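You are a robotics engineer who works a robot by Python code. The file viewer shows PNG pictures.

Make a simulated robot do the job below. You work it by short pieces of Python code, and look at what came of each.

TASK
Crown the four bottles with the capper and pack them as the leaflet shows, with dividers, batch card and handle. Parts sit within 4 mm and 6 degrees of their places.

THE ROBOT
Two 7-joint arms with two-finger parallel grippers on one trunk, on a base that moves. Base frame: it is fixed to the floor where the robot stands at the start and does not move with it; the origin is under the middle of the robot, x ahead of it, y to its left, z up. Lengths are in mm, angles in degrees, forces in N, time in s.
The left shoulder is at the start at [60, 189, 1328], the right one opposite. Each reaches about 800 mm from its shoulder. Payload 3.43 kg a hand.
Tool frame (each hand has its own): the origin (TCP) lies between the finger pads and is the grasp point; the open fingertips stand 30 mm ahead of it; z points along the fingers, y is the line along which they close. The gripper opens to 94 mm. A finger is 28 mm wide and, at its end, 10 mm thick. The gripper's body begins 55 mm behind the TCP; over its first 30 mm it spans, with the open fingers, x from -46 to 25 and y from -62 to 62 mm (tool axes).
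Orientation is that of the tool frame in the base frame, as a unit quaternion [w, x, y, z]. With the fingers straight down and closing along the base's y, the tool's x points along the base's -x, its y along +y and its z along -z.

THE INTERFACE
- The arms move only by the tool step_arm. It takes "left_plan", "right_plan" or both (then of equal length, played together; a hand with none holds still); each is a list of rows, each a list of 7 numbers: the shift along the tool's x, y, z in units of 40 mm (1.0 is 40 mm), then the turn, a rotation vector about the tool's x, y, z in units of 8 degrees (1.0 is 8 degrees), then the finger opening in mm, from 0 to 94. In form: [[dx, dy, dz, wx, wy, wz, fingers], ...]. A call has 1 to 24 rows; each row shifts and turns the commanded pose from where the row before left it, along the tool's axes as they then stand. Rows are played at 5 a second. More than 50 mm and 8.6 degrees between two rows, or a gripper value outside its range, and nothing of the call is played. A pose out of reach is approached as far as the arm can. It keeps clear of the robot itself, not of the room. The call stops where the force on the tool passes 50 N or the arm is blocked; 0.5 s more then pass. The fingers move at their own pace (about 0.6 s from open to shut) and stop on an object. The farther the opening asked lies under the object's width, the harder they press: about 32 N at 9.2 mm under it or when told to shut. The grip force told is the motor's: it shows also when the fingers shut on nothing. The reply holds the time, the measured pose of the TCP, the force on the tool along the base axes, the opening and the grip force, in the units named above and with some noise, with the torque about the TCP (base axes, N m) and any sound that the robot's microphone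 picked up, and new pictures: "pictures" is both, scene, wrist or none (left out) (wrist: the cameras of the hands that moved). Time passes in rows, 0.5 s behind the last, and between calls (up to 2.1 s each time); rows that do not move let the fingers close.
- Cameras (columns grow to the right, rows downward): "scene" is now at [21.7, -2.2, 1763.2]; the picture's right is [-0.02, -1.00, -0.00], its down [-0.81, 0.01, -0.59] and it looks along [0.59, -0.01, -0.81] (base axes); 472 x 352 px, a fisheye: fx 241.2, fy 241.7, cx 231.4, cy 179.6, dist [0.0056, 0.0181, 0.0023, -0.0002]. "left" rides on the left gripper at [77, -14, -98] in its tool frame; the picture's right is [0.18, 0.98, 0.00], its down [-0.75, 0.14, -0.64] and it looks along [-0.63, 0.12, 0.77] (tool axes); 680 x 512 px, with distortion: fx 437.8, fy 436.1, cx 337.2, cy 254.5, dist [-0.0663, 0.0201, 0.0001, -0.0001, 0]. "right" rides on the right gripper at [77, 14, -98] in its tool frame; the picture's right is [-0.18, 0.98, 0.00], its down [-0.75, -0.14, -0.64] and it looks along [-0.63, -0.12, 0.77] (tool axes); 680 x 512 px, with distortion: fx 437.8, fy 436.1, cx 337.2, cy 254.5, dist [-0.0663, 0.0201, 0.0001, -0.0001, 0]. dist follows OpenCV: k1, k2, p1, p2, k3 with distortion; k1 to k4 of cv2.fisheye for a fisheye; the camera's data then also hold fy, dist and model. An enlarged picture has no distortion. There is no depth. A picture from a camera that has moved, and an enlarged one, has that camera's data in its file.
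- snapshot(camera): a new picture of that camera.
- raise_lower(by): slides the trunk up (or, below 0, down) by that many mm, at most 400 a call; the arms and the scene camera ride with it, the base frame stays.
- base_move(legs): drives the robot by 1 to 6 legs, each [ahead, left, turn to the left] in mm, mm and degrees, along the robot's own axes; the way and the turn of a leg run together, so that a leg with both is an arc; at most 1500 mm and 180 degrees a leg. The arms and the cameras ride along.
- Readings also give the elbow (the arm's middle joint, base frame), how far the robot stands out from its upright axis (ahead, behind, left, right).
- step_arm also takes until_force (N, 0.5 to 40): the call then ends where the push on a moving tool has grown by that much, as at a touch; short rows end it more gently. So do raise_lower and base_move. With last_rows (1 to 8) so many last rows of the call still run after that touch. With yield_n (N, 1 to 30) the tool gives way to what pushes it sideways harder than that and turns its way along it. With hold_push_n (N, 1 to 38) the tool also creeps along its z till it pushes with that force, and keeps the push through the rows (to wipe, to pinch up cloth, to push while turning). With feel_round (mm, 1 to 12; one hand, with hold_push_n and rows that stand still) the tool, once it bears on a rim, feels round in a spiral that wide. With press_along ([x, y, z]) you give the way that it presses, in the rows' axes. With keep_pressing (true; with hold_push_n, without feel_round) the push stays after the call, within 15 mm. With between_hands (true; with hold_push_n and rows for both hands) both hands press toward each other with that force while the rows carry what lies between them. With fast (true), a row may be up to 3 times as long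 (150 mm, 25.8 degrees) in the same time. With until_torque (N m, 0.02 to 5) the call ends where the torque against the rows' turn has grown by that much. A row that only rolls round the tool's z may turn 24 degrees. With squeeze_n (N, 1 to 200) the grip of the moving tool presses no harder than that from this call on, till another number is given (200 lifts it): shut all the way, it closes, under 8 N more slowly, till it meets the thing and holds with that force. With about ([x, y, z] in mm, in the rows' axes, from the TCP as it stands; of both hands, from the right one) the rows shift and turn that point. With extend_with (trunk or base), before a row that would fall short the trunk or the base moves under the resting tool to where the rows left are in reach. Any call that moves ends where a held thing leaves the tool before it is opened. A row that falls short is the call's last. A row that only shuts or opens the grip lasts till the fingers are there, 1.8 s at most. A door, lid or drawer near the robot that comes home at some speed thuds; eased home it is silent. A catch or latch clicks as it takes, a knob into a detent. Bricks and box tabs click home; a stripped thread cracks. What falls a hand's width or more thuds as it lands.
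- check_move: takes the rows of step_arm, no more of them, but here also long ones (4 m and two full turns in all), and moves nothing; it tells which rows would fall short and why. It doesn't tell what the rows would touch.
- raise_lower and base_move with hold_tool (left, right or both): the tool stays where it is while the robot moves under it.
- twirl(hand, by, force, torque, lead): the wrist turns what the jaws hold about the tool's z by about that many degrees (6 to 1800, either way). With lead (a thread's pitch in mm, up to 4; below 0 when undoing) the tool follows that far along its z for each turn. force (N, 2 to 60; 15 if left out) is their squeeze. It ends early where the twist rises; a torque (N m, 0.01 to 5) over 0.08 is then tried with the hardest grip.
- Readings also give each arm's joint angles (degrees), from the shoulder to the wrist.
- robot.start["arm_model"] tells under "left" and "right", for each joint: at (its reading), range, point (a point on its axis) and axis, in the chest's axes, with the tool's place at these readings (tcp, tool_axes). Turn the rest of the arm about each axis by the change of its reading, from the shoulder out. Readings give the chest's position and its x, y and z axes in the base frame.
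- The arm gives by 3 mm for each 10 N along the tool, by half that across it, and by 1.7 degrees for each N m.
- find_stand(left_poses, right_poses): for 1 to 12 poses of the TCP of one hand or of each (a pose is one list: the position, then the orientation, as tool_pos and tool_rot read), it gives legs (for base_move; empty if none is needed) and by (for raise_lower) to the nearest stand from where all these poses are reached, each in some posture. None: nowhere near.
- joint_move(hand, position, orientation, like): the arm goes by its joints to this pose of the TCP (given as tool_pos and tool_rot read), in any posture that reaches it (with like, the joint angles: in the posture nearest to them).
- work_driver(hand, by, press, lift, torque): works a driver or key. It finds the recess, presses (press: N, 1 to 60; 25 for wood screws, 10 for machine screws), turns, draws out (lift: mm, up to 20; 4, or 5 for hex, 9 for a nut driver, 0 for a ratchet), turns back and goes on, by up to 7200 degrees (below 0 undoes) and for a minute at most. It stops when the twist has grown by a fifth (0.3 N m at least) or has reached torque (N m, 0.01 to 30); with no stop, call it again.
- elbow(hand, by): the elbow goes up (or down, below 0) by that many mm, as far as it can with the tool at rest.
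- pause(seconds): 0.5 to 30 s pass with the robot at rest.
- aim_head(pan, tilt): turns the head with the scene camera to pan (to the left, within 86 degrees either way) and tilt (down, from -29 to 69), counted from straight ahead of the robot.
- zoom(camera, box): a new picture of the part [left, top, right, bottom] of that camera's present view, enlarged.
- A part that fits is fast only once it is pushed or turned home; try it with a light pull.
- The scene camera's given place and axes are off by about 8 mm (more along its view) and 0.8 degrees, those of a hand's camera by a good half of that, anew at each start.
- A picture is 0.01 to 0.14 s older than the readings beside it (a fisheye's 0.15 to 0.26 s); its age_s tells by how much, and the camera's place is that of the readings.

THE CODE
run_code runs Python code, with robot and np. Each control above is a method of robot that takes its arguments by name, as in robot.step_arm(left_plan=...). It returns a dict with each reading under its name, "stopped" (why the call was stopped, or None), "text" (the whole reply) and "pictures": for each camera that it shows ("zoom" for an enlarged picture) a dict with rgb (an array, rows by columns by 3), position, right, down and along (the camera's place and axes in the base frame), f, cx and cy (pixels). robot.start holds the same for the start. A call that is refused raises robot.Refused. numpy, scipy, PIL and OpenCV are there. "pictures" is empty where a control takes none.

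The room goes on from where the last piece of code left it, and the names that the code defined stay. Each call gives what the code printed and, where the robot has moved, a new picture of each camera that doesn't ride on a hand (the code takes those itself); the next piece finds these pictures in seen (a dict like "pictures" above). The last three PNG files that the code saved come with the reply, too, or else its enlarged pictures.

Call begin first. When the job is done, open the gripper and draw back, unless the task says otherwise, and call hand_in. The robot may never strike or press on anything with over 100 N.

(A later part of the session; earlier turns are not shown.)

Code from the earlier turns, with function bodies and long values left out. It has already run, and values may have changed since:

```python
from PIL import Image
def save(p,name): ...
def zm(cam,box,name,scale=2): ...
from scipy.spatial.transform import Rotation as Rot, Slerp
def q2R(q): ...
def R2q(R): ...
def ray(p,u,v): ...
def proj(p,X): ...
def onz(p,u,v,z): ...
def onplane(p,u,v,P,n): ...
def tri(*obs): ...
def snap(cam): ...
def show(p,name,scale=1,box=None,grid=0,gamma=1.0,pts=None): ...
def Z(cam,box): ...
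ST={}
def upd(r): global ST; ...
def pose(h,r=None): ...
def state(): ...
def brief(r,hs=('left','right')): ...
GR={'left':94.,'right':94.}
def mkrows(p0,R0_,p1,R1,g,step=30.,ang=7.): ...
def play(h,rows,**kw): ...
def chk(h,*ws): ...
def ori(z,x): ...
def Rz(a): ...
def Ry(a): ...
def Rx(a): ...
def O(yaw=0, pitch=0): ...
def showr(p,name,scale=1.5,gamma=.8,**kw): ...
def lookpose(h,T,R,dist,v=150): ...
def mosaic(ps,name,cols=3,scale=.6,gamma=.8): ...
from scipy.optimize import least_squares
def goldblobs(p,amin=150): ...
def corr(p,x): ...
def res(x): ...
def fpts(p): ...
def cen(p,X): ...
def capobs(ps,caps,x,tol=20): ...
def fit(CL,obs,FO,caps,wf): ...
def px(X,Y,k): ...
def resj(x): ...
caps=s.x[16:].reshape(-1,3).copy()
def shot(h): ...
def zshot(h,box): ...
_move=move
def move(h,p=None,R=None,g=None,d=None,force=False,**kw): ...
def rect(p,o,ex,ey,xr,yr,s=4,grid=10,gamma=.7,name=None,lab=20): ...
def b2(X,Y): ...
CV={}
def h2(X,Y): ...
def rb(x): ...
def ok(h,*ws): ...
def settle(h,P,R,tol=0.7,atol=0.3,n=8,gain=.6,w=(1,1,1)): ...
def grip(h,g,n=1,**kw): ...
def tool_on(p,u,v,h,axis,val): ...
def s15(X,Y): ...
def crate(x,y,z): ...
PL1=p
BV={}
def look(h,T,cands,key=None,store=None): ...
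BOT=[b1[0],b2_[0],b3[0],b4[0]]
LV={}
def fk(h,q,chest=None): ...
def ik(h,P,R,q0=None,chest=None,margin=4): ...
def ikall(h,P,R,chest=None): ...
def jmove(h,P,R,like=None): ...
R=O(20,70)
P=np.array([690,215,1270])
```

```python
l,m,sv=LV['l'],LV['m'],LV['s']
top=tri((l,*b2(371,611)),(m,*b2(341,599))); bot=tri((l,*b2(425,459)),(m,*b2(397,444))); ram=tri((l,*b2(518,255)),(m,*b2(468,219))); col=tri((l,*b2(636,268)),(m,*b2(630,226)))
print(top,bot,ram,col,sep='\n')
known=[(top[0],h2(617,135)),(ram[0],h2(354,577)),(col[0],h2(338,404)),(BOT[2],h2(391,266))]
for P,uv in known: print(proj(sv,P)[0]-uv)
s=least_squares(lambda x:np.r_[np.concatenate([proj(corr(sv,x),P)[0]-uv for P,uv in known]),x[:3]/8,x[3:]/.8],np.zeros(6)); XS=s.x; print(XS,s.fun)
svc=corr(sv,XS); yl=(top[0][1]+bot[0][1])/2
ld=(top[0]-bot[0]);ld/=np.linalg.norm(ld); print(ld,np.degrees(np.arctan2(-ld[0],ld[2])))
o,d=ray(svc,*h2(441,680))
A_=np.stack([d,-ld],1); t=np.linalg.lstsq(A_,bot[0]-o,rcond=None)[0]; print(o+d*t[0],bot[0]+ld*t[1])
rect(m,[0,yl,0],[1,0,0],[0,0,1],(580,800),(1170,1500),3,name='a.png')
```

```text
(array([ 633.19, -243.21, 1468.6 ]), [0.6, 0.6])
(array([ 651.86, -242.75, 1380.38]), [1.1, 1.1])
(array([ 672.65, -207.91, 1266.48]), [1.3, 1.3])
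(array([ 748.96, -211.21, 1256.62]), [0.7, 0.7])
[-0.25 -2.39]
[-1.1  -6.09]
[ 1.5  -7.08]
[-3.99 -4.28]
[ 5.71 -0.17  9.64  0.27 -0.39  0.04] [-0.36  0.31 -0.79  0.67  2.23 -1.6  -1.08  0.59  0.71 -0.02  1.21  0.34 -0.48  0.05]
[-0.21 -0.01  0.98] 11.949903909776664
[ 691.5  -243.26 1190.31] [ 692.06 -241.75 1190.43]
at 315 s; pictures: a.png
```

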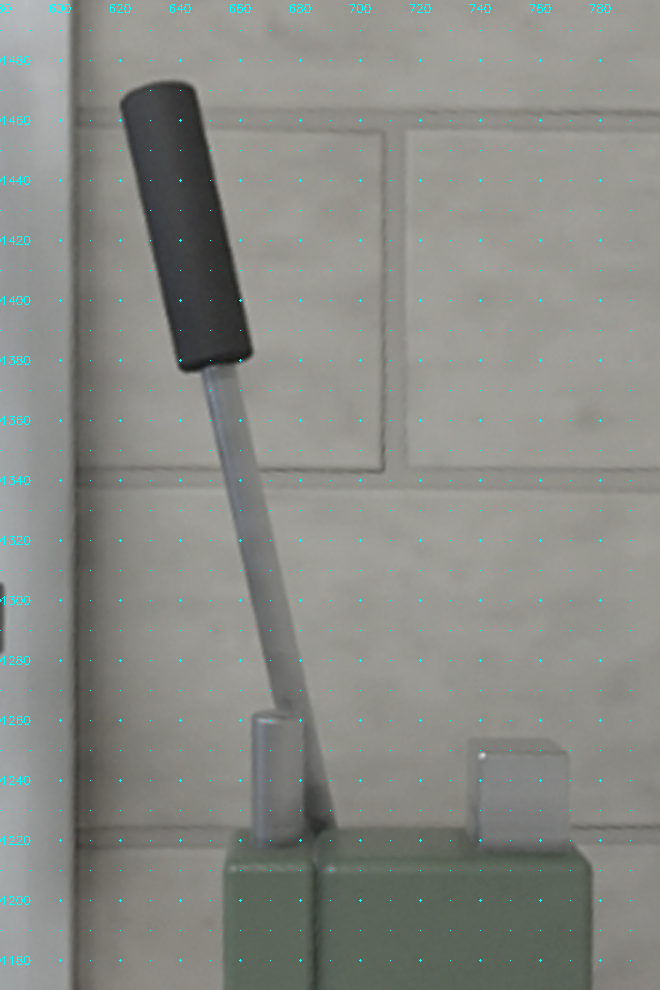

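```python
PIV=np.array([692,-243,1190.]); LR=Rz(-1.5)
def lever_pose(th,h,r=245,inward=0,camin=True):
    t=np.radians(th); u=LR@np.array([-np.sin(t),0,np.cos(t)]); side=LR@np.array([0,-1. if h=='left' else 1.,0])
    a=np.radians(inward); z=side*np.cos(a)-u*np.sin(a)
    return PIV+r*u,ori(z,-u if camin else u)
for h,seed in (('left',[10,30,10,100,-120,-90,30]),('right',[10,30,10,100,120,-90,-30])):
  for ch in ([225,-190,1380],[225,-190,1300],[150,-190,1340]):
    for inward in (0,15):
        q=seed; out=[]
        for th in (12,40,70,100,120):
            P,R=lever_pose(th,h,inward=inward); q,e=ik(h,P,R,q,ch); out.append((q.round(0).astype(int).tolist(),round(e)))
        print(h,ch,inward,out)
```

```text
left [225, -190, 1380] 0 [([-6, 23, 13, 110, -87, -88, 22], 0), ([-7, 12, 29, 126, -84, -89, -27], 0), ([-9, 18, 55, 120, -82, -92, -82], 0), ([-10, 42, 67, 92, -82, -93, -122], 0), ([-9, 61, 64, 71, -83, -92, -137], 0)]
left [225, -190, 1380] 15 [([-7, 16, 10, 111, -94, -73, 31], 0), ([-10, 0, 29, 133, -76, -73, -22], 0), ([-15, 3, 66, 125, -61, -91, -83], 0), ([-17, 37, 84, 85, -63, -105, -123], 0), ([-13, 63, 77, 59, -68, -105, -137], 0)]
left [225, -190, 1300] 0 [([-6, 16, 7, 108, -87, -87, 36], 0), ([-7, 1, 20, 129, -85, -87, -10], 0), ([-10, 1, 46, 131, -82, -90, -68], 0), ([-10, 20, 69, 106, -82, -92, -115], 0), ([-9, 38, 71, 84, -83, -92, -134], 0)]
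left [225, -190, 1300] 15 [([-7, 12, 4, 107, -98, -75, 47], 0), ([-10, -9, 17, 134, -83, -70, -2], 0), ([-15, -14, 51, 139, -62, -83, -67], 0), ([-17, 9, 87, 103, -62, -102, -116], 0), ([-13, 36, 89, 72, -68, -104, -135], 0)]
left [150, -190, 1340] 0 [([-5, 32, 6, 92, -88, -88, 38], 0), ([-6, 18, 19, 114, -86, -88, -11], 0), ([-7, 20, 40, 117, -85, -90, -66], 0), ([-7, 40, 52, 97, -84, -91, -109], 0), ([-6, 58, 51, 77, -85, -91, -126], 0)]
left [150, -190, 1340] 15 [([-6, 27, 3, 93, -99, -76, 46], 0), ([-7, 7, 19, 120, -83, -72, -7], 0), ([-10, 7, 48, 124, -67, -84, -69], 0), ([-10, 35, 66, 95, -68, -99, -115], 0), ([-9, 58, 63, 71, -71, -101, -130], 0)]
right [225, -190, 1380] 0 [([-13, 1, 7, 142, 127, 51, 168], 188), ([-10, -14, 19, 143, 102, 51, 168], 147), ([-7, -14, 40, 141, 97, 51, 123], 154), ([51, 85, 6, 143, 67, 51, 31], 84), ([47, 101, -12, 140, 69, 51, 14], 109)]
right [225, -190, 1380] 15 [([-6, 10, 0, 143, 114, 51, 168], 150), ([-5, -14, 20, 143, 100, 51, 168], 93), ([-5, -14, 39, 143, 105, 51, 122], 127), ([65, 97, 6, 143, 69, 51, 22], 69), ([71, 117, -12, 136, 62, 51, 11], 104)]
right [225, -190, 1300] 0 [([-16, -3, 2, 143, 134, 51, 168], 202), ([-14, -14, 11, 143, 109, 51, 168], 149), ([-14, -14, 24, 143, 97, 51, 139], 152), ([55, 62, 29, 143, 62, 51, 34], 90), ([50, 82, 7, 143, 68, 51, 12], 108)]
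right [225, -190, 1300] 15 [([-10, 1, 0, 143, 124, 51, 168], 177), ([-9, -14, 12, 143, 105, 51, 168], 104), ([-10, -14, 26, 143, 102, 51, 137], 126), ([-2, -14, 52, 137, 104, 51, 87], 165), ([-2, -14, 90, 99, 102, 51, 68], 184)]
right [150, -190, 1340] 0 [([-36, 65, -22, 6, 160, -95, 146], 398), ([-43, 62, -22, 6, 160, -111, 111], 435), ([-47, 74, -22, 6, 160, -111, 80], 493), ([-47, 104, -22, 6, 160, -84, 60], 519), ([-18, 149, -22, 6, 107, 51, 104], 338)]
right [150, -190, 1340] 15 [([-6, 20, -12, 139, 119, 51, 168], 172), ([-4, 4, -2, 143, 101, 51, 168], 96), ([-5, -14, 35, 136, 106, 51, 131], 114), ([-4, -14, 80, 102, 106, 51, 93], 156), ([-3, -1, 91, 79, 104, 51, 73], 178)]
at 315 s; pictures: none, as the robot has not moved
```

```python
move('right',[470,-380,1220],O(0,0),quiet=True)
move('left',[640,150,1300],O(-70,60),quiet=True)
r=upd(robot.base_move(legs=[[10,-64,0]])); print(r['stopped'],r['robot x, y, heading'],r['chest position'],r['stands out'])
KV={}
KV['l']=look('left',[690,-205,880],[(-90,25,380,130),(-80,25,380,130),(-90,35,400,100),(-80,40,420,70)]); print(ST['left_joint angles'])
u=proj(KV['l'],[690,-205,880])[0]; KV['lz']=zshot('left',[u[0]-90,max(0,u[1]-70),u[0]+90,u[1]+70])
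KV['r']=look('right',[690,-205,880],[(20,5,370,130),(30,5,370,130),(10,0,370,130)])
u=proj(KV['r'],[690,-205,880])[0]; KV['rz']=zshot('right',[u[0]-90,max(0,u[1]-70),u[0]+90,u[1]+70])
show(KV['lz'],'a.png',1.5,grid=50,gamma=.6);show(KV['rz'],'b.png',1.5,grid=50,gamma=.6)
```

```text
None [228.8, -195.5, -0.1] [231.2, -191.8, 1378.4] [483.0, 249.0, 492.0, 317.0]
look -90 25 [ 674.83  -32.09 1074.38]
[8.8, 49.0, 18.7, 96.5, -125.8, -31.5, 31.0]
look 20 5 [ 599.35 -222.67 1113.04]
at 326 s; pictures: scene, a.png, b.png
```

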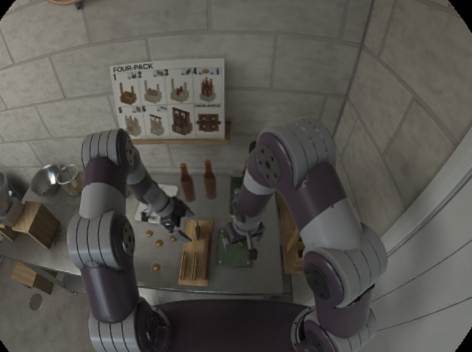

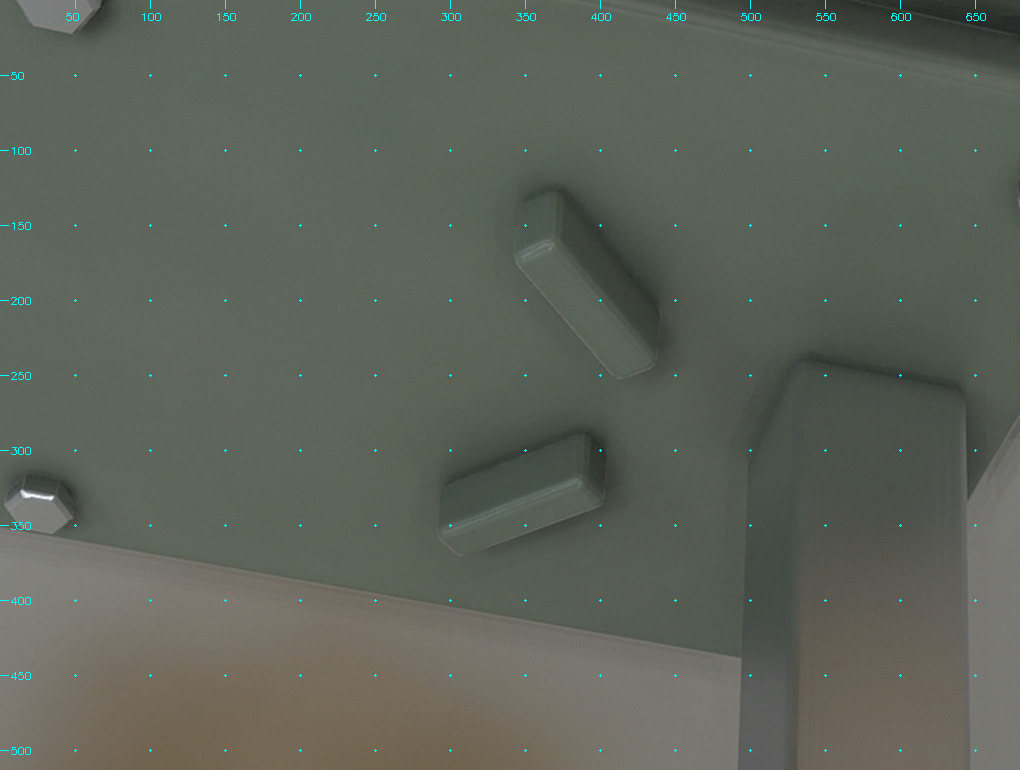

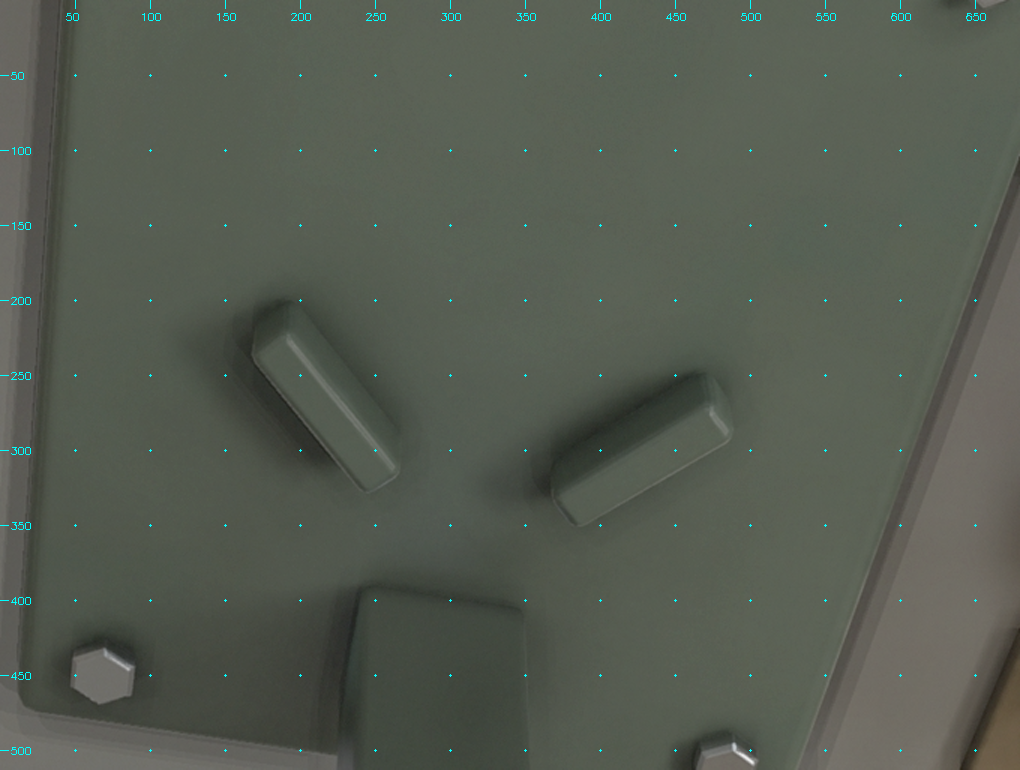

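```python
brief(ST)
move('right',[500,-260,1130],O(20,5),quiet=True); move('right',[480,-400,1200],O(0,0),quiet=True)
lz,rz=KV['lz'],KV['rz']
vl1=tri((lz,*s15(516,260)),(rz,*s15(712,404))); vl2=tri((lz,*s15(618,379)),(rz,*s15(553,494)))
vr1=tri((lz,*s15(439,537)),(rz,*s15(289,333))); vr2=tri((lz,*s15(581,479)),(rz,*s15(399,469)))
print(vl1,vl2,vr1,vr2,sep='\n')
print('plate',tri((lz,*s15(584,432)),(rz,*s15(399,432))),tri((lz,*s15(800,358)),(rz,*s15(523,607))))
def seat(a1,a2,b1,b2,r=30.5):
    A=[];b=[]
    for p,q in((a1,a2),(b1,b2)):
        d=(q-p)[:2];d/=np.linalg.norm(d);n=np.array([-d[1],d[0]]); n=n if n[0]<0 else -n; A.append(n);b.append(n@p[:2]+r)
    return np.linalg.solve(A,b)
print(seat(vl1[0],vl2[0],vr1[0],vr2[0]))
Image.fromarray(np.hstack([rect(p,[0,0,vl1[0][2]],[0,-1,0],[1,0,0],(160,250),(660,740),7) for p in (lz,rz)])).save('a.png')
```

```text
t=326 stop=None
 left p=[ 675.1  -30.7 1076. ] z=[ 0.005 -0.429 -0.903] y=[1.    0.006 0.003] F=[-0.2 -0.5 -0.5] T=[ 0.03 -0.02  0.03] w=93.9 g=0.1
 right p=[ 599.9 -224.7 1114.8] z=[ 0.08   0.028 -0.996] y=[-0.343  0.939 -0.001] F=[-0.6 -0.1  0.5] T=[ 0.01 -0.02 -0.01] w=93.8 g=0.0
 left_mean force: [-0.15, 0.13, 0.24]
 right_mean force: [-0.01, 0.38, -0.07]
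Traceback (most recent call last):
  File "code70", line 3, in <module>
    move('right',[500,-260,1130],O(20,5),quiet=True); move('right',[480,-400,1200],O(0,0),quiet=True)
    ~~~~^^^^^^^^^^^^^^^^^^^^^^^^^^^^^^^^^^^^^^^^^^^^
  File "code24", line 31, in move
    if 'every row is in reach' not in c['text']: raise RuntimeError(c['text'])
                                                 ^^^^^^^^^^^^^^^^^^^^^^^^^^^^^
RuntimeError: right hand would fall short: row 2 (row 2: the arm would meet the robot's body; short by 5.0 mm and 0.0 degrees; the last pose is in reach with the trunk moved by -50.0 mm; with extend_with the robot looks for a place from which the rows are in reach)
at 326 s; pictures: scene
```

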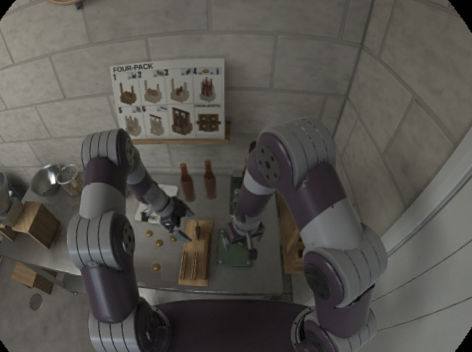

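```python
move('right',[550,-260,1130],O(10,0),quiet=True); move('right',[530,-420,1200],O(0,0),quiet=True)
lz,rz=KV['lz'],KV['rz']
vl1=tri((lz,*s15(516,260)),(rz,*s15(712,404))); vl2=tri((lz,*s15(618,379)),(rz,*s15(553,494)))
vr1=tri((lz,*s15(439,537)),(rz,*s15(289,333))); vr2=tri((lz,*s15(581,479)),(rz,*s15(399,469)))
print(vl1,vl2,vr1,vr2,sep='\n')
print('plate',tri((lz,*s15(584,432)),(rz,*s15(399,432))),tri((lz,*s15(800,358)),(rz,*s15(523,607))))
def seat(a1,a2,b1,b2,r=30.5):
    A=[];b=[]
    for p,q in((a1,a2),(b1,b2)):
        d=(q-p)[:2];d/=np.linalg.norm(d);n=np.array([-d[1],d[0]]); n=n if n[0]<0 else -n; A.append(n);b.append(n@p[:2]+r)
    return np.linalg.solve(A,b)
print(seat(vl1[0],vl2[0],vr1[0],vr2[0]))
Image.fromarray(np.hstack([rect(p,[0,0,vl1[0][2]],[0,-1,0],[1,0,0],(160,250),(660,740),7) for p in (lz,rz)])).save('a.png')
```

```text
(array([ 685.16, -174.71,  882.74]), [0.1, 0.1])
(array([ 704.66, -195.72,  882.29]), [0.1, 0.1])
(array([ 683.52, -239.47,  883.33]), [0.0, 0.0])
(array([ 703.98, -220.17,  882.28]), [0.2, 0.2])
plate (array([ 703.74, -220.55,  872.17]), [0.1, 0.1]) (array([ 732.94, -195.45,  872.15]), [0.0, 0.0])
[ 673.51 -206.99]
at 330 s; pictures: scene, a.png
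```

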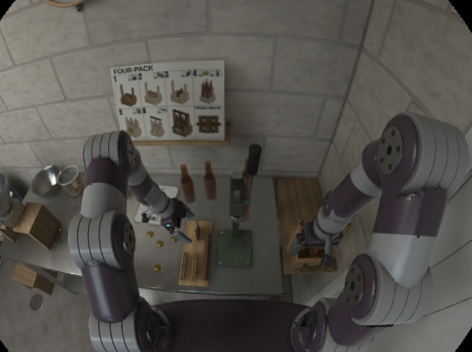

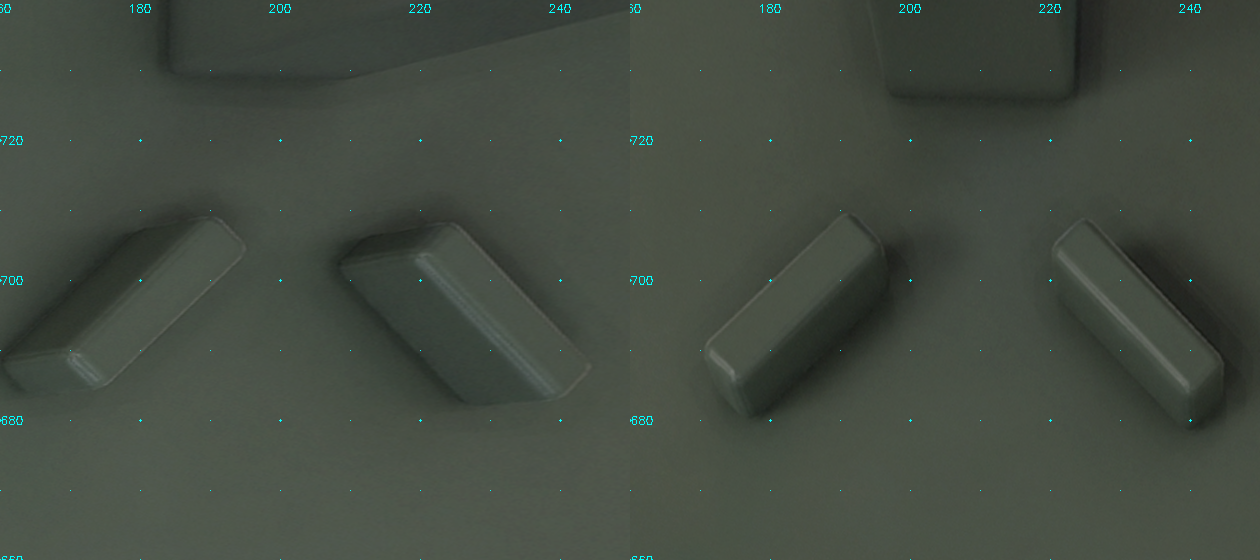

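```python
print('leaflet shelf',tri((BV['a'],*b2(703,667)),(LV['l'],*b2(941,230))),tri((BV['a'],*b2(703,698)),(LV['l'],*b2(938,260))))
print('back wall',onz(BV['b'],*b2(600,268),859))
print('sockets',tri((LV['l'],*b2(405,84)),(CV['c'],*b2(754,607)),(PL1,*h2(647,780))),tri((LV['l'],*b2(330,141)),(CV['c'],*b2(232,713)),(PL1,*h2(553,839))))
def dbox(X,lo,hi):
    q=np.maximum(np.array(lo)-X,X-np.array(hi)); return np.linalg.norm(np.maximum(q,0),axis=1)+np.minimum(q.max(1),0)
def dcap(X,a,b,r):
    a=np.array(a,float);b=np.array(b,float);t=np.clip((X-a)@(b-a)/((b-a)@(b-a)),0,1); return np.linalg.norm(X-a-t[:,None]*(b-a),axis=1)-r
OB={'table':('b',[505,-385,800],[1100,1500,859]),'shelf':('b',[565,-640,820],[1100,-400,860]),'rwall':('b',[-500,-900,0],[1200,-640,2500]),'bwall':('b',[1075,-900,0],[1400,1500,2500]),
'leaflet':('b',[1000,-150,1170],[1100,330,1600]),'column':('b',[731,-226,859],[763,-193,1260]),'head':('b',[653,-228,1163],[779,-186,1223]),'ram':('c',[672,-207,1150],[672,-207,1260],9),'bell':('b',[653,-226,1132],[691,-188,1157]),
'plate':('b',[602,-272,859],[770,-138,872]),'crate':('b',[589,-611,859],[745,-441,965]),'postL':('b',[652,-445,859],[685,-423,1104]),'postR':('b',[648,-629,859],[681,-607,1104]),
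'rack':('b',[515,-105,859],[820,15,884]),'handle':('b',[530,-103,859],[755,-72,910]),'card':('b',[712,-50,859],[786,-44,940]),'scale':('b',[775,60,859],[990,240,880]),
'lever':('c',[692,-243,1190],[635,-243,1460],13)}
def setbottle(k,P):
    if P is None: OB.pop('bb%s'%k,None);OB.pop('bn%s'%k,None);return
    OB['bb%s'%k]=('c',[P[0],P[1],P[2]-200],[P[0],P[1],P[2]-100],31);OB['bn%s'%k]=('c',[P[0],P[1],P[2]-100],[P[0],P[1],P[2]-10],16)
for k in range(4): setbottle(k,BOT[k])
def boxpts(lo,hi,n=10):
    g=np.meshgrid(*[np.linspace(a,b,max(2,int((b-a)/n)+1)) for a,b in zip(lo,hi)]); return np.stack([x.ravel() for x in g],1)
def handpts(h,w):
    s=1 if h=='right' else -1
    P=[boxpts([-14,w/2,3],[14,w/2+11,30]),boxpts([-14,-w/2-11,3],[14,-w/2,30]),boxpts([-15,w/2,-55],[15,w/2+20,3]),boxpts([-15,-w/2-20,-55],[15,-w/2,3]),boxpts([-27,-62,-100],[25,62,-52]),boxpts([-46,-30,-100],[-27,30,-55]),boxpts([64,s*14-16,-122],[100,s*14+16,-86])]
    return np.vstack(P)
def clear(h,P,R,w=None,held=None,skip=(),q=None):
    w=GR[h] if w is None else w
    X=P+handpts(h,w)@R.T; r=np.zeros(len(X))
    W=P+np.array([[0,0,z] for z in range(-110,-211,-20)])@R.T; X=np.vstack([X,W]); r=np.r_[r,[34,34,36,40,44,46]]
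    if q is not None:
        J=fk(h,q)[2]; F=np.vstack([np.linspace(J[5],J[3],8),np.linspace(J[3],J[2],4)]); X=np.vstack([X,F]); r=np.r_[r,[44,42,42,44,46,50,55,60],[60]*4]
    if held is not None: X=np.vstack([X,P+held[0]@R.T]); r=np.r_[r,held[1]]
    out={}
    for k,o in OB.items():
        if k in skip: continue
        out[k]=float(((dbox(X,o[1],o[2]) if o[0]=='b' else dcap(X,*o[1:]))-r).min())
    return out
def pathclear(h,ws,w=None,held=None,skip=(),show_under=25):
    p0,R0_=pose(h); q=np.array(ST[h+'_joint angles']); best={}
    for p,R in ws:
        p=np.array(p,float); rv=Rot.from_matrix(R0_.T@R).as_rotvec(); n=int(max(np.linalg.norm(p-p0)/20,np.degrees(np.linalg.norm(rv))/6))+1
        for i in range(1,n+1):
            Pi=p0+(p-p0)*i/n; Ri=R0_@Rot.from_rotvec(rv*i/n).as_matrix()
            if i%2==0 or i==n: q,e=ik(h,Pi,Ri,q,margin=1)
            for k,v in clear(h,Pi,Ri,w,held,skip,q).items(): best[k]=min(best.get(k,1e9),v)
        p0,R0_=p,R
    return {k:round(v) for k,v in sorted(best.items(),key=lambda x:x[1]) if v<show_under}
HELD={'left':None,'right':None}
def go(h,*ws,skip=(),minc=6,step=30,ang=7,g=None,dry=False):
    c=pathclear(h,ws,w=(max(g,ST[h+'_gripper_width']) if g is not None else ST[h+'_gripper_width']),held=HELD[h],skip=skip)
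    o,t=ok(h,*ws); print(h,'clear',c,'' if o else t)
    if dry: return
    if c and min(c.values())<minc: raise RuntimeError('too close')
    if not o: raise RuntimeError('reach')
    if g is not None: GR[h]=g
    for p,R in ws:
        r=_move(h,np.array(p,float),R,step=step,ang=ang,quiet=True)
        if r['stopped']: raise RuntimeError(r['stopped'])
        e=np.linalg.norm(pose(h)[0]-p)
        if e>10: raise RuntimeError('fell short %.0f'%e)
    print('  at',pose(h)[0],r[h+'_joint angles'])
def side(top,yaw,back=0,up=0,pitch=75,dz=38,tz=12):
    R=O(yaw,pitch); hz=np.array([np.cos(np.radians(yaw)),np.sin(np.radians(yaw)),0])
    return np.array(top,float)+[0,0,up-dz]-R[:,2]*tz-hz*back,R
go('left',([660,0,1150],O(-60,60)),([740,20,1120],O(-5,75)),side(BOT[0],-5,100),side(BOT[0],-5),dry=True,g=70)
```

```text
leaflet shelf (array([ 959.09, -182.2 , 1186.67]), [1.4, 1.4]) (array([ 959.44, -181.24, 1206.48]), [0.9, 0.9])
back wall [1099.47  -65.61  859.  ]
sockets (array([ 670.8 , -434.66, 1109.8 ]), [1.7, 1.4, 0.5]) (array([ 665.45, -615.95, 1111.09]), [1.1, 0.7, 0.6])
left clear {}
at 330 s; pictures: scene
```

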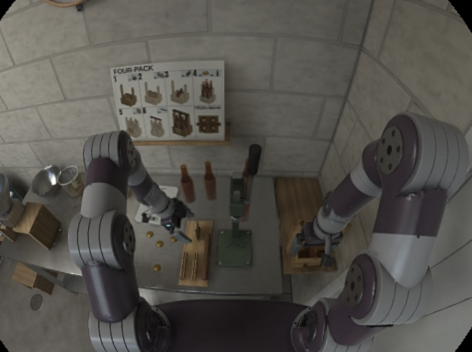

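```python
OB['leaflet']=('b',[955,-185,1183],[1100,330,1600]); OB['postL']=('b',[654,-445,859],[687,-423,1112]); OB['postR']=('b',[649,-627,859],[682,-605,1112]); OB['bwall']=('b',[1085,-900,0],[1400,1500,2500])
go('left',([660,0,1150],O(-60,60)),([740,20,1120],O(-5,75)),side(BOT[0],-5,90),g=70)
state(); p=shot('left'); show(p,'a.png',2,box=(100,0,600,370),gamma=.7,pts=[BOT[0],BOT[0]-[0,0,38],BOT[0]-[0,0,82]])
```

```text
left clear {} 
  at [ 843.7   17.1 1054.6] [6.0, 67.6, 31.5, 75.9, -11.2, -70.3, 1.1]
at 337 s; pictures: scene, a.png
```

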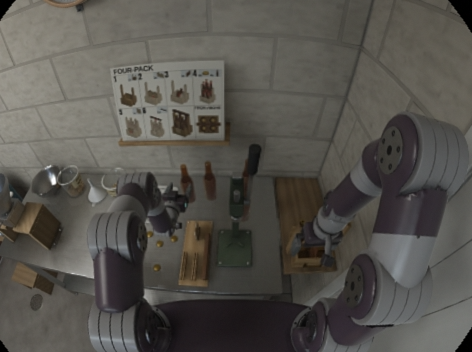

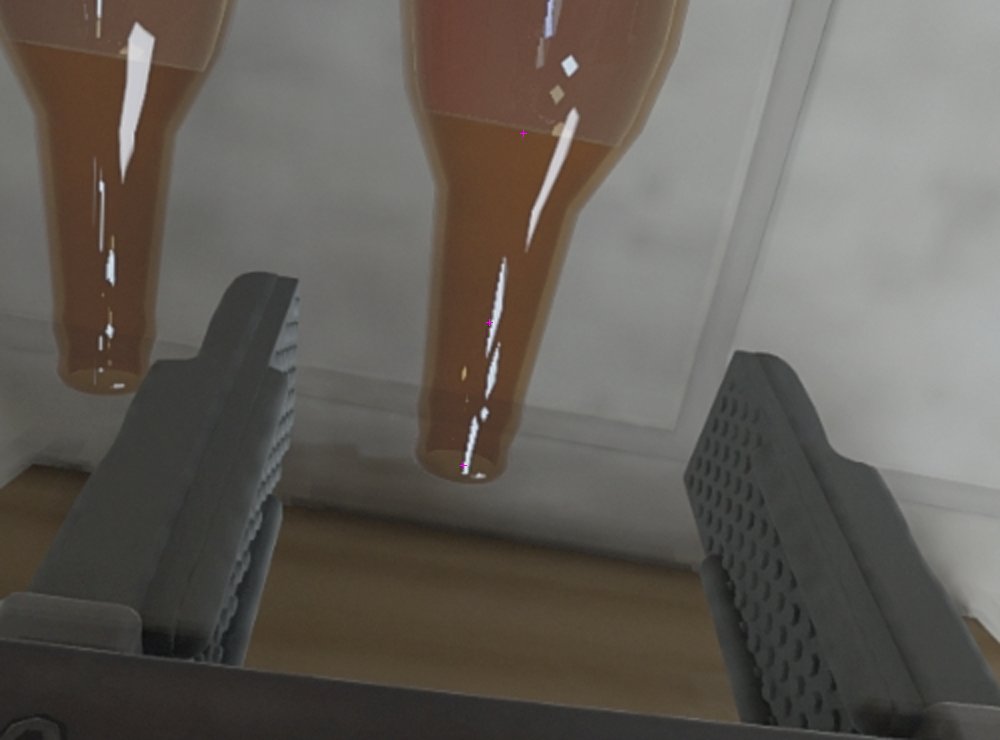

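```python
def grasp_side(top,yaw,key=None):
    P,R=side(top,yaw)
    go('left',(P,R),skip=('bb%s'%key,'bn%s'%key),step=20); settle('left',P,R,tol=1.0,n=4,w=(1,1,.5),atol=.5)
    grip('left',38,2); r=grip('left',0,4); brief(r,['left'])
    tp,tR=pose('left'); T=tR.T@(np.array(top)-tp); up=tR.T@np.array([0,0,1.])
    INH['left']=(T,up)
    HELD['left']=(np.array([T-up*s for s in (8,40,70,110,140,170,198)]),np.array([16,16,18,31,31,31,31.]))
    setbottle(key,None); print('top in tool',T)
INH={}
grasp_side(BOT[0],-5,0)
r=move('left',d=[0,0,20],step=6); state(); brief(ST,['left'])
p=shot('left'); show(p,'a.png',2,box=(100,0,600,370),gamma=.7)
```

```text
left clear {} 
  at [ 933.9    7.7 1052.5] [3.7, 79.9, 19.5, 57.5, -10.6, -52.4, 4.4]
settled left 2 err [0.49 0.21 0.7 ] [ 0.2  -0.22  0.4 ]
t=342 stop=None
 left p=[ 933.3    9.5 1052. ] z=[ 0.962 -0.08  -0.26 ] y=[0.083 0.997 0.   ] F=[-0.1 -0.2  0. ] T=[-0.05 -0.01  0.01] w=31.6 g=32.7
 left_mean force: [-0.41, 0.4, 0.28]
 right_mean force: [-0.1, -0.03, -0.29]
 left joints allow a turn about the tool's z of: [170.0, -160.0]
top in tool [-37.51  -0.66   1.67]
t=344 stop=None
 left p=[ 931.6    9.3 1073.3] z=[ 0.963 -0.081 -0.255] y=[0.084 0.996 0.002] F=[-0.1 -0.8 -5.2] T=[ 0.01  0.1  -0.01] w=31.6 g=32.0
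 left joints allow a turn about the tool's z of: [170.0, -160.0]
t=344 stop=None
 left p=[ 931.5    9.7 1073.6] z=[ 0.963 -0.081 -0.255] y=[0.084 0.996 0.002] F=[-0.1 -1.2 -5.1] T=[0.01 0.02 0.03] w=31.6 g=31.7
 left_mean force: [0.23, -0.17, -5.41]
 right_mean force: [-0.18, -0.11, -0.33]
at 344 s; pictures: scene, a.png
```

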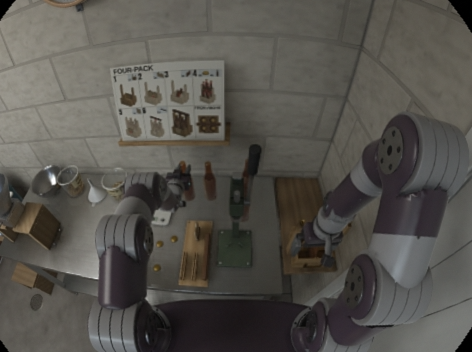

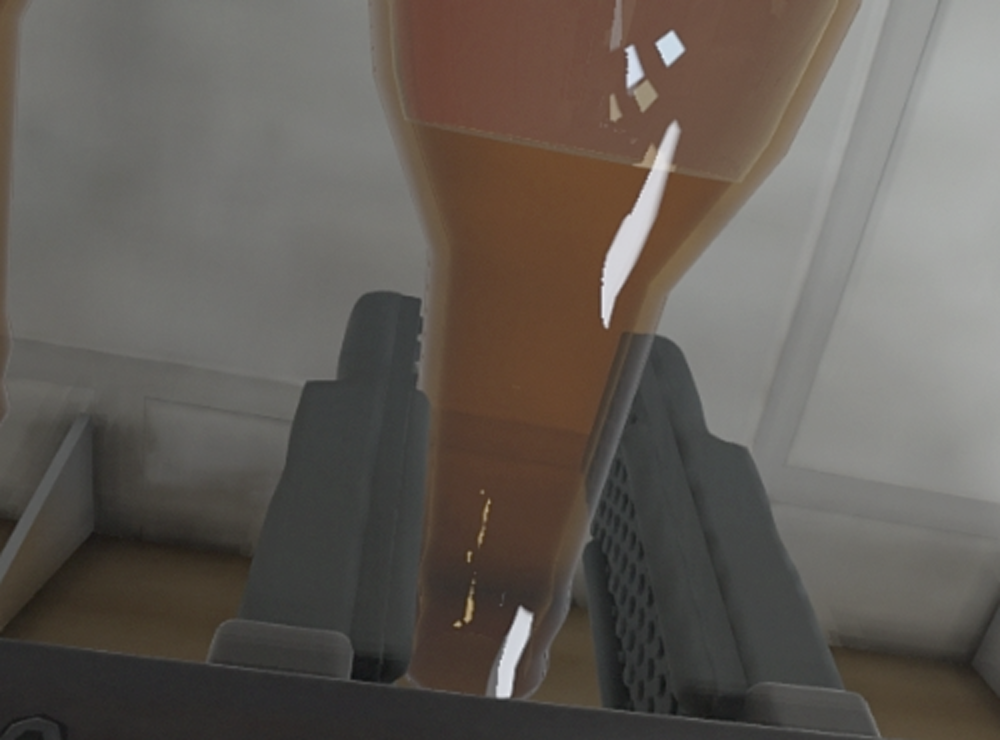

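```python
TZ=859.; BH=229.
def held_pose(h,top,R):
    return np.array(top,float)-R@INH[h][0],R
R0g=pose('left')[1]
def yawed(h,yaw,R=None):
    # orientation that keeps the held bottle upright, with the fingers' azimuth at yaw
    up=INH[h][1]; z=np.array([0,0,1.])-up*up[2]; z/=np.linalg.norm(z)
    Mt=np.stack([z,np.cross(up,z),up],1); return Rz(yaw)@Mt.T
def hp(top,yaw): return held_pose('left',top,yawed('left',yaw))
S=np.array([562,-190,TZ+BH])
ws=[hp([870,10,1112],-8),hp([860,5,1195],-10),hp([720,-60,1195],-50),hp([570,-140,1195],-88),hp(S+[0,0,107],-88),hp(S+[0,0,12],-88)]
go('left',*ws,dry=True)
```

```text
left clear {'table': 12, 'plate': 19}
at 344 s; pictures: scene
```

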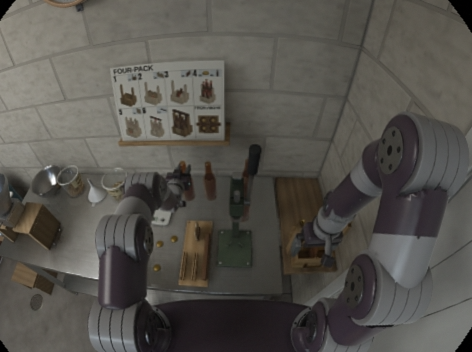

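```python
go('left',*ws,step=15,ang=4)
state(); brief(ST,['left'])
p=Z('scene',[185,195,265,285]); show(p,'a.png',1.5,gamma=.7)
def set_down(h,P,R,f=4,over=6):
    r=move(h,np.array(P)-[0,0,over],R,step=2,until_force=f,quiet=True); state(); print('set down',r['stopped'] is not None,pose(h)[0]-P,ST[h+'_mean force']); return r
P,R=hp(S,-88); set_down('left',P,R)
```

```text
left clear {'table': 12, 'plate': 19} 
  at [ 562.8 -176.9 1062.9] [4.9, 60.0, 41.9, 89.9, -89.4, -74.8, -12.5]
t=356 stop=None
 left p=[ 562.6 -176.9 1063.2] z=[ 0.036 -0.965 -0.259] y=[0.999 0.037 0.002] F=[ 0.3  0.  -4.8] T=[ 0.06 -0.01 -0.02] w=31.5 g=32.0
 left_mean force: [-0.18, -0.25, -5.13]
 right_mean force: [0.12, 0.16, 0.26]
t=358 stop=stopped in row 7 (left hand): the force on the tool changed by as much as was asked; the commanded pose now lies on the row's line, as far along as the tool got
 left p=[ 562.7 -179.7 1053.7] z=[ 0.029 -0.965 -0.262] y=[ 1.    0.03 -0.  ] F=[ 0.4 -0.2 -5.8] T=[0.05 0.   0.05] w=31.5 g=32.1
 left joints allow a turn about the tool's z of: [170.0, -190.0]
 stopped in row 7 (left hand): the force on the tool changed by as much as was asked; the commanded pose now lies on the row's line, as far along as the tool got
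set down True [ 0.42 -1.07  1.69] [-0.14, -0.24, -4.85]
at 359 s; pictures: scene, a.png
```

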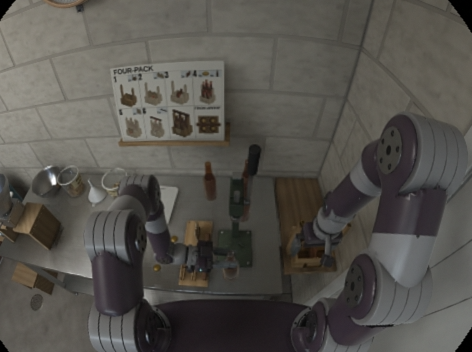

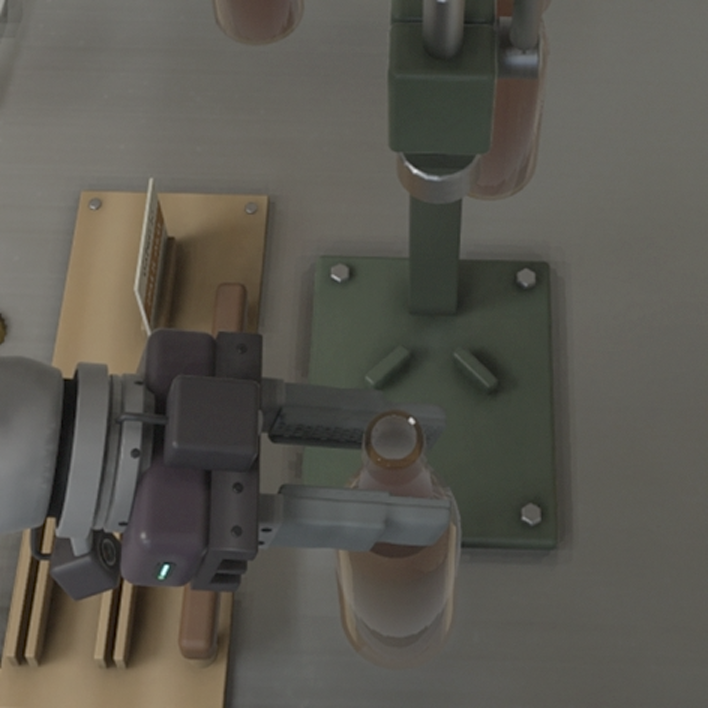

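```python
def unload(h,target=-2.0,n=5):
    for i in range(n):
        fz=ST[h+'_mean force'][2]
        if fz>target: break
        move(h,d=[0,0,-0.7],quiet=True); state()
    print('unloaded',pose(h)[0],ST[h+'_mean force'])
def release_side(yaw,key,back=70):
    tp,tR=pose('left'); top=tp+tR@INH['left'][0]
    grip('left',36,3); grip('left',70,3); HELD['left']=None
    hz=np.array([np.cos(np.radians(yaw)),np.sin(np.radians(yaw)),0])
    move('left',tp-hz*back,tR,step=20,quiet=True); setbottle(key,top); return top
unload('left')
top=release_side(-88,'s'); print(top)
state(); p=shot('left'); SV={'a':p}; show(p,'a.png',2,box=(100,0,600,370),gamma=.7,pts=[top,top-[0,0,38],top-[0,0,82]])
```

```text
unloaded [ 562.2 -180.5 1054. ] [0.44, -0.11, 3.24]
[ 561.94 -191.91 1089.78]
at 366 s; pictures: scene, a.png
```

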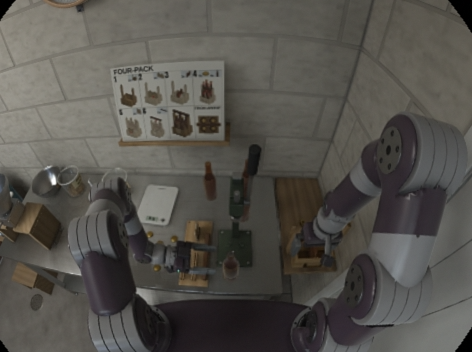

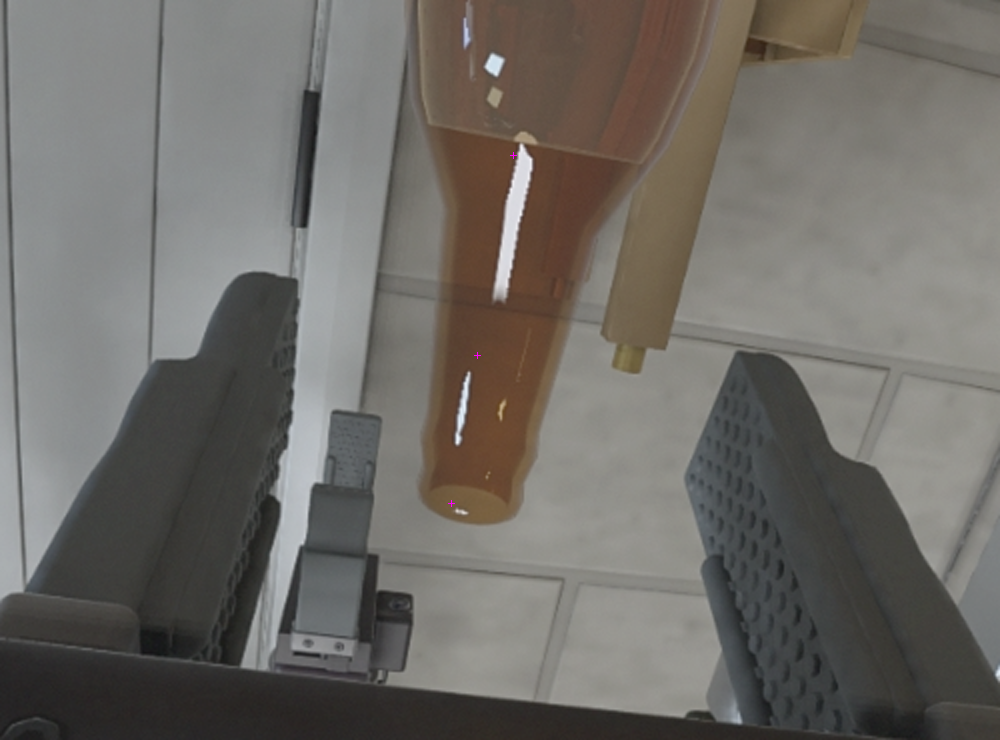

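```python
go('left',([590,-40,1130],O(-80,70)),([640,80,1180],O(-20,55)))
def to_down(P,yaw=0):
    R=O(yaw,0); az=np.degrees(np.arctan2(P[1]+1,P[0]-290)); q,e=ik('left',np.array(P,float),R,[az,20,20,110,0,30,yaw-az]); jmove('left',P,R,q)
to_down([620,115,1130])
GR['left']=50
go('left',([caps[0][0],caps[0][1],940],O(0,0)))
state(); p=shot('left'); show(p,'a.png',2,box=(100,0,600,370),gamma=.7,pts=caps)
def find_cap(p,X):
    B=goldblobs(p); u,A=cen(p,X); k=int(np.argmin([np.hypot(b[0]-u[0],b[1]-u[1]) for b in B])); b=proj(p,X)[0]-u
    return onz(p,B[k][0]+b[0],B[k][1]+b[1],X[2]),B[k][2]/A
print(find_cap(p,caps[0]),caps[0])
```

```text
left clear {} 
  at [ 640.5   76.8 1179.3] [35.7, 19.9, 42.5, 119.7, -54.7, -56.5, -1.8]
left None [ 619.7  113.8 1130.9] [19.6, 29.7, 24.1, 107.4, 0.3, 18.4, -19.5]
left clear {} 
  at [588.4 115.1 940.9] [21.6, 55.0, 40.8, 83.9, -2.3, 0.9, -19.3]
(array([587.41, 115.47, 862.11]), np.float64(0.9944538979889878)) [588.24 115.1  862.11]
at 375 s; pictures: scene, a.png
```

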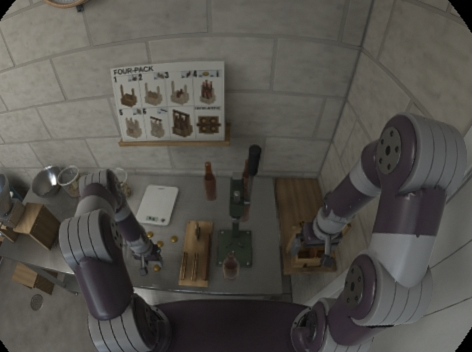

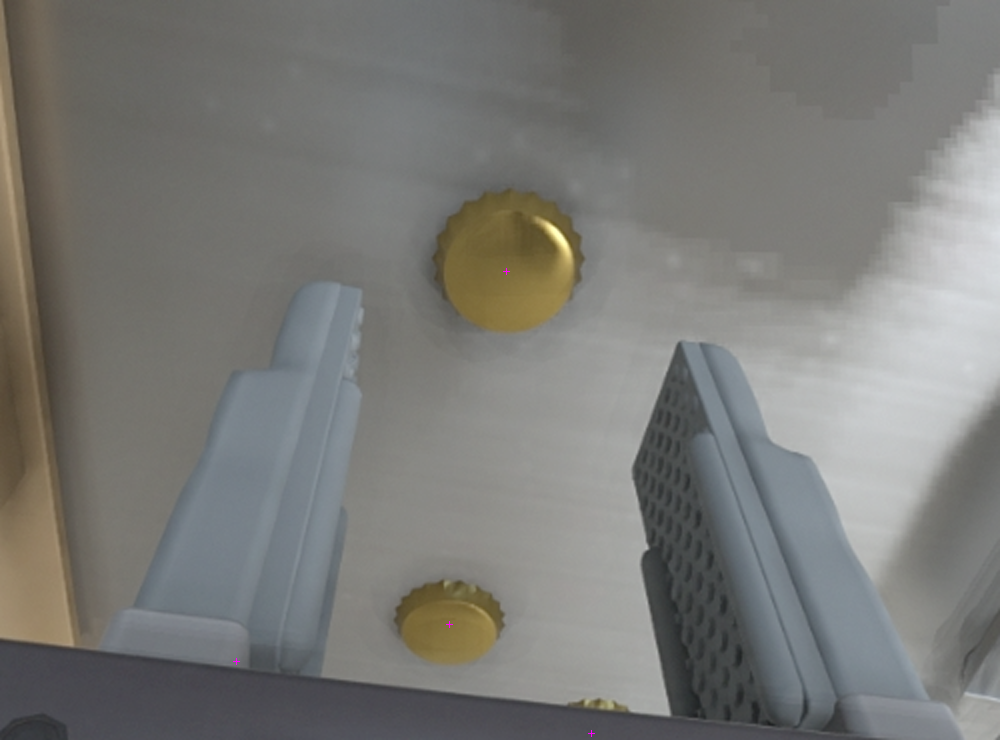

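```python
cp=find_cap(p,caps[0])[0]
R=O(0,0); GR['left']=44
move('left',[cp[0],cp[1],900],R,step=15,quiet=True); settle('left',[cp[0],cp[1],897],R,tol=1,n=4,w=(1,1,.3))
r=move('left',[cp[0],cp[1],884],R,step=1.5,until_force=2.5); state(); brief(ST,['left'])
r=grip('left',20,8,squeeze_n=15); brief(r,['left'])
p=zshot('left',[270,130,460,270]); show(p,'a.png',1.5,gamma=.7)
```

```text
settled left 0 err [-0.21  0.33  0.9 ] [0. 0. 0.]
t=378 stop=stopped in row 7 (left hand): the force on the tool changed by as much as was asked; the commanded pose now lies on the row's line, as far along as the tool got
 left p=[586.7 115.9 889.9] z=[ 0.002 -0.002 -1.   ] y=[ 0.     1.    -0.002] F=[ 0.2  0.3 -0.1] T=[ 0.06  0.   -0.04] w=44.1 g=0.1
 left joints allow a turn about the tool's z of: [310.0, -350.0]
 stopped in row 7 (left hand): the force on the tool changed by as much as was asked; the commanded pose now lies on the row's line, as far along as the tool got
t=378 stop=None
 left p=[586.7 115.8 890. ] z=[ 0.002 -0.002 -1.   ] y=[ 0.     1.    -0.002] F=[-0.1  0.4 -0.3] T=[-0.01  0.02  0.01] w=44.1 g=0.1
 left_mean force: [0.06, 0.06, 0.31]
 right_mean force: [0.07, -0.2, 0.39]
t=381 stop=None
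 left p=[586.8 115.4 890. ] z=[-0.004 -0.004 -1.   ] y=[-0.002  1.    -0.004] F=[ 0.3 -0.5  0.1] T=[ 0.01 -0.01 -0.02] w=32.9 g=15.7
 left_mean force: [-0.03, 0.0, -0.04]
 right_mean force: [-0.02, 0.12, -0.12]
 left joints allow a turn about the tool's z of: [310.0, -350.0]
at 381 s; pictures: scene, a.png
```

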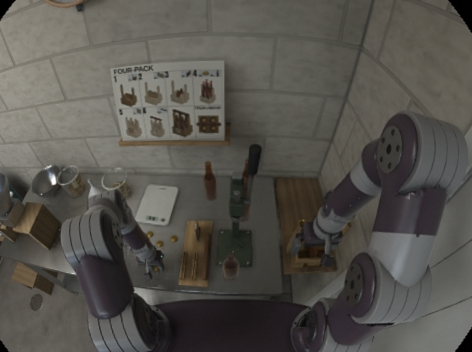

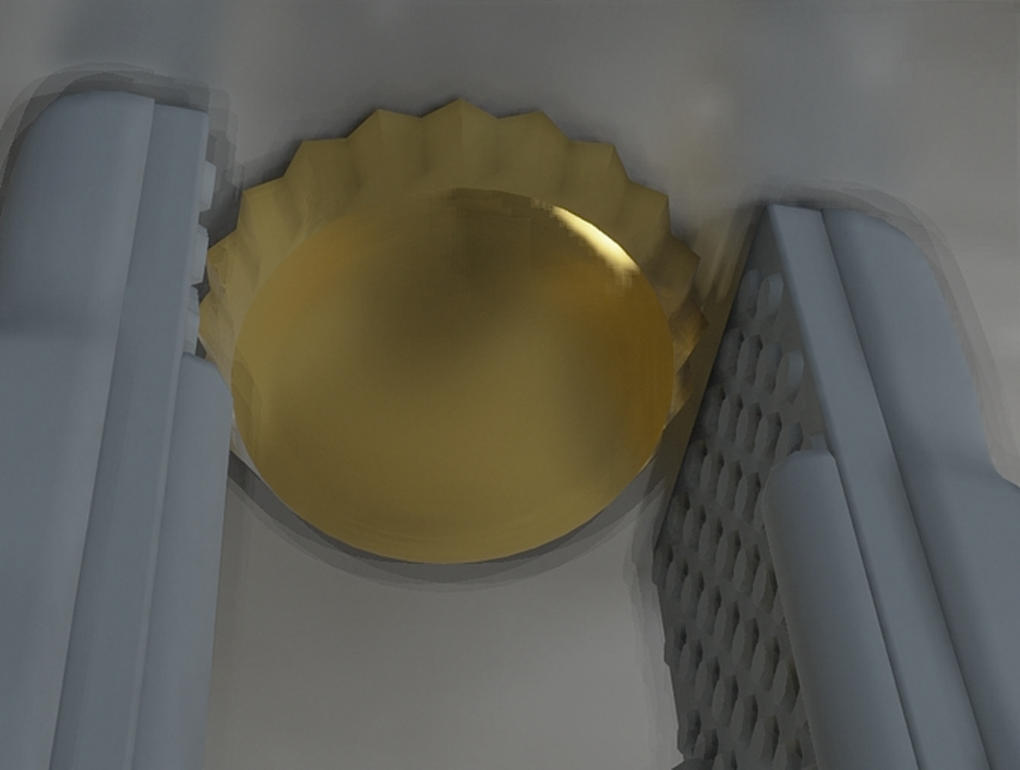

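```python
move('left',d=[0,0,40],step=10,quiet=True); state(); brief(ST,['left'])
def cap_in_hand():
    tp,tR=pose('left'); p=shot('left'); X=tp+tR@np.array([0,0,27.5]); B=goldblobs(p,2000); u,A=cen(p,X)
    b=min(B,key=lambda b:np.hypot(b[0]-u[0],b[1]-u[1])); o=proj(p,X)[0]-u
    c=tR.T@(onplane(p,b[0]+o[0],b[1]+o[1],X,tR[:,2])-tp); print('cap in tool',c,b[2]/A); return c
cih=cap_in_hand()
p=zshot('left',[270,130,460,270]); show(p,'a.png',1,gamma=.7)
topS=np.array([565.5,-192,1088.5]); setbottle('s',topS)
Rp=O(-45,0)
go('left',([590,110,1160],O(0,0)),([580,-60,1170],O(-30,0)),(topS+[0,0,75],Rp))
state(); p=shot('left'); show(p,'b.png',2,box=(100,0,600,370),gamma=.7,pts=[topS])
u=proj(p,topS)[0]; SV['z1']=zshot('left',[u[0]-70,u[1]-52,u[0]+70,u[1]+52]); rect(SV['z1'],[0,0,topS[2]],[0,-1,0],[1,0,0],(165,220),(540,595),12,grid=5,lab=10,name='c.png')
```

```text
t=383 stop=None
 left p=[588.  115.1 930.7] z=[-0.004 -0.004 -1.   ] y=[-0.002  1.    -0.004] F=[-0.2  0.1 -0.3] T=[-0.01  0.03  0.01] w=32.9 g=15.6
 left_mean force: [0.04, -0.2, -0.28]
 right_mean force: [-0.4, 0.16, 0.02]
cap in tool [ 2.38 -1.96 27.5 ] 0.9856025506849578
left clear {} 
  at [ 566.9 -191.6 1165.9] [-34.4, 9.7, 45.4, 96.7, 0.0, 28.2, -10.6]
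at 389 s; pictures: scene, a.png, b.png, c.png
```

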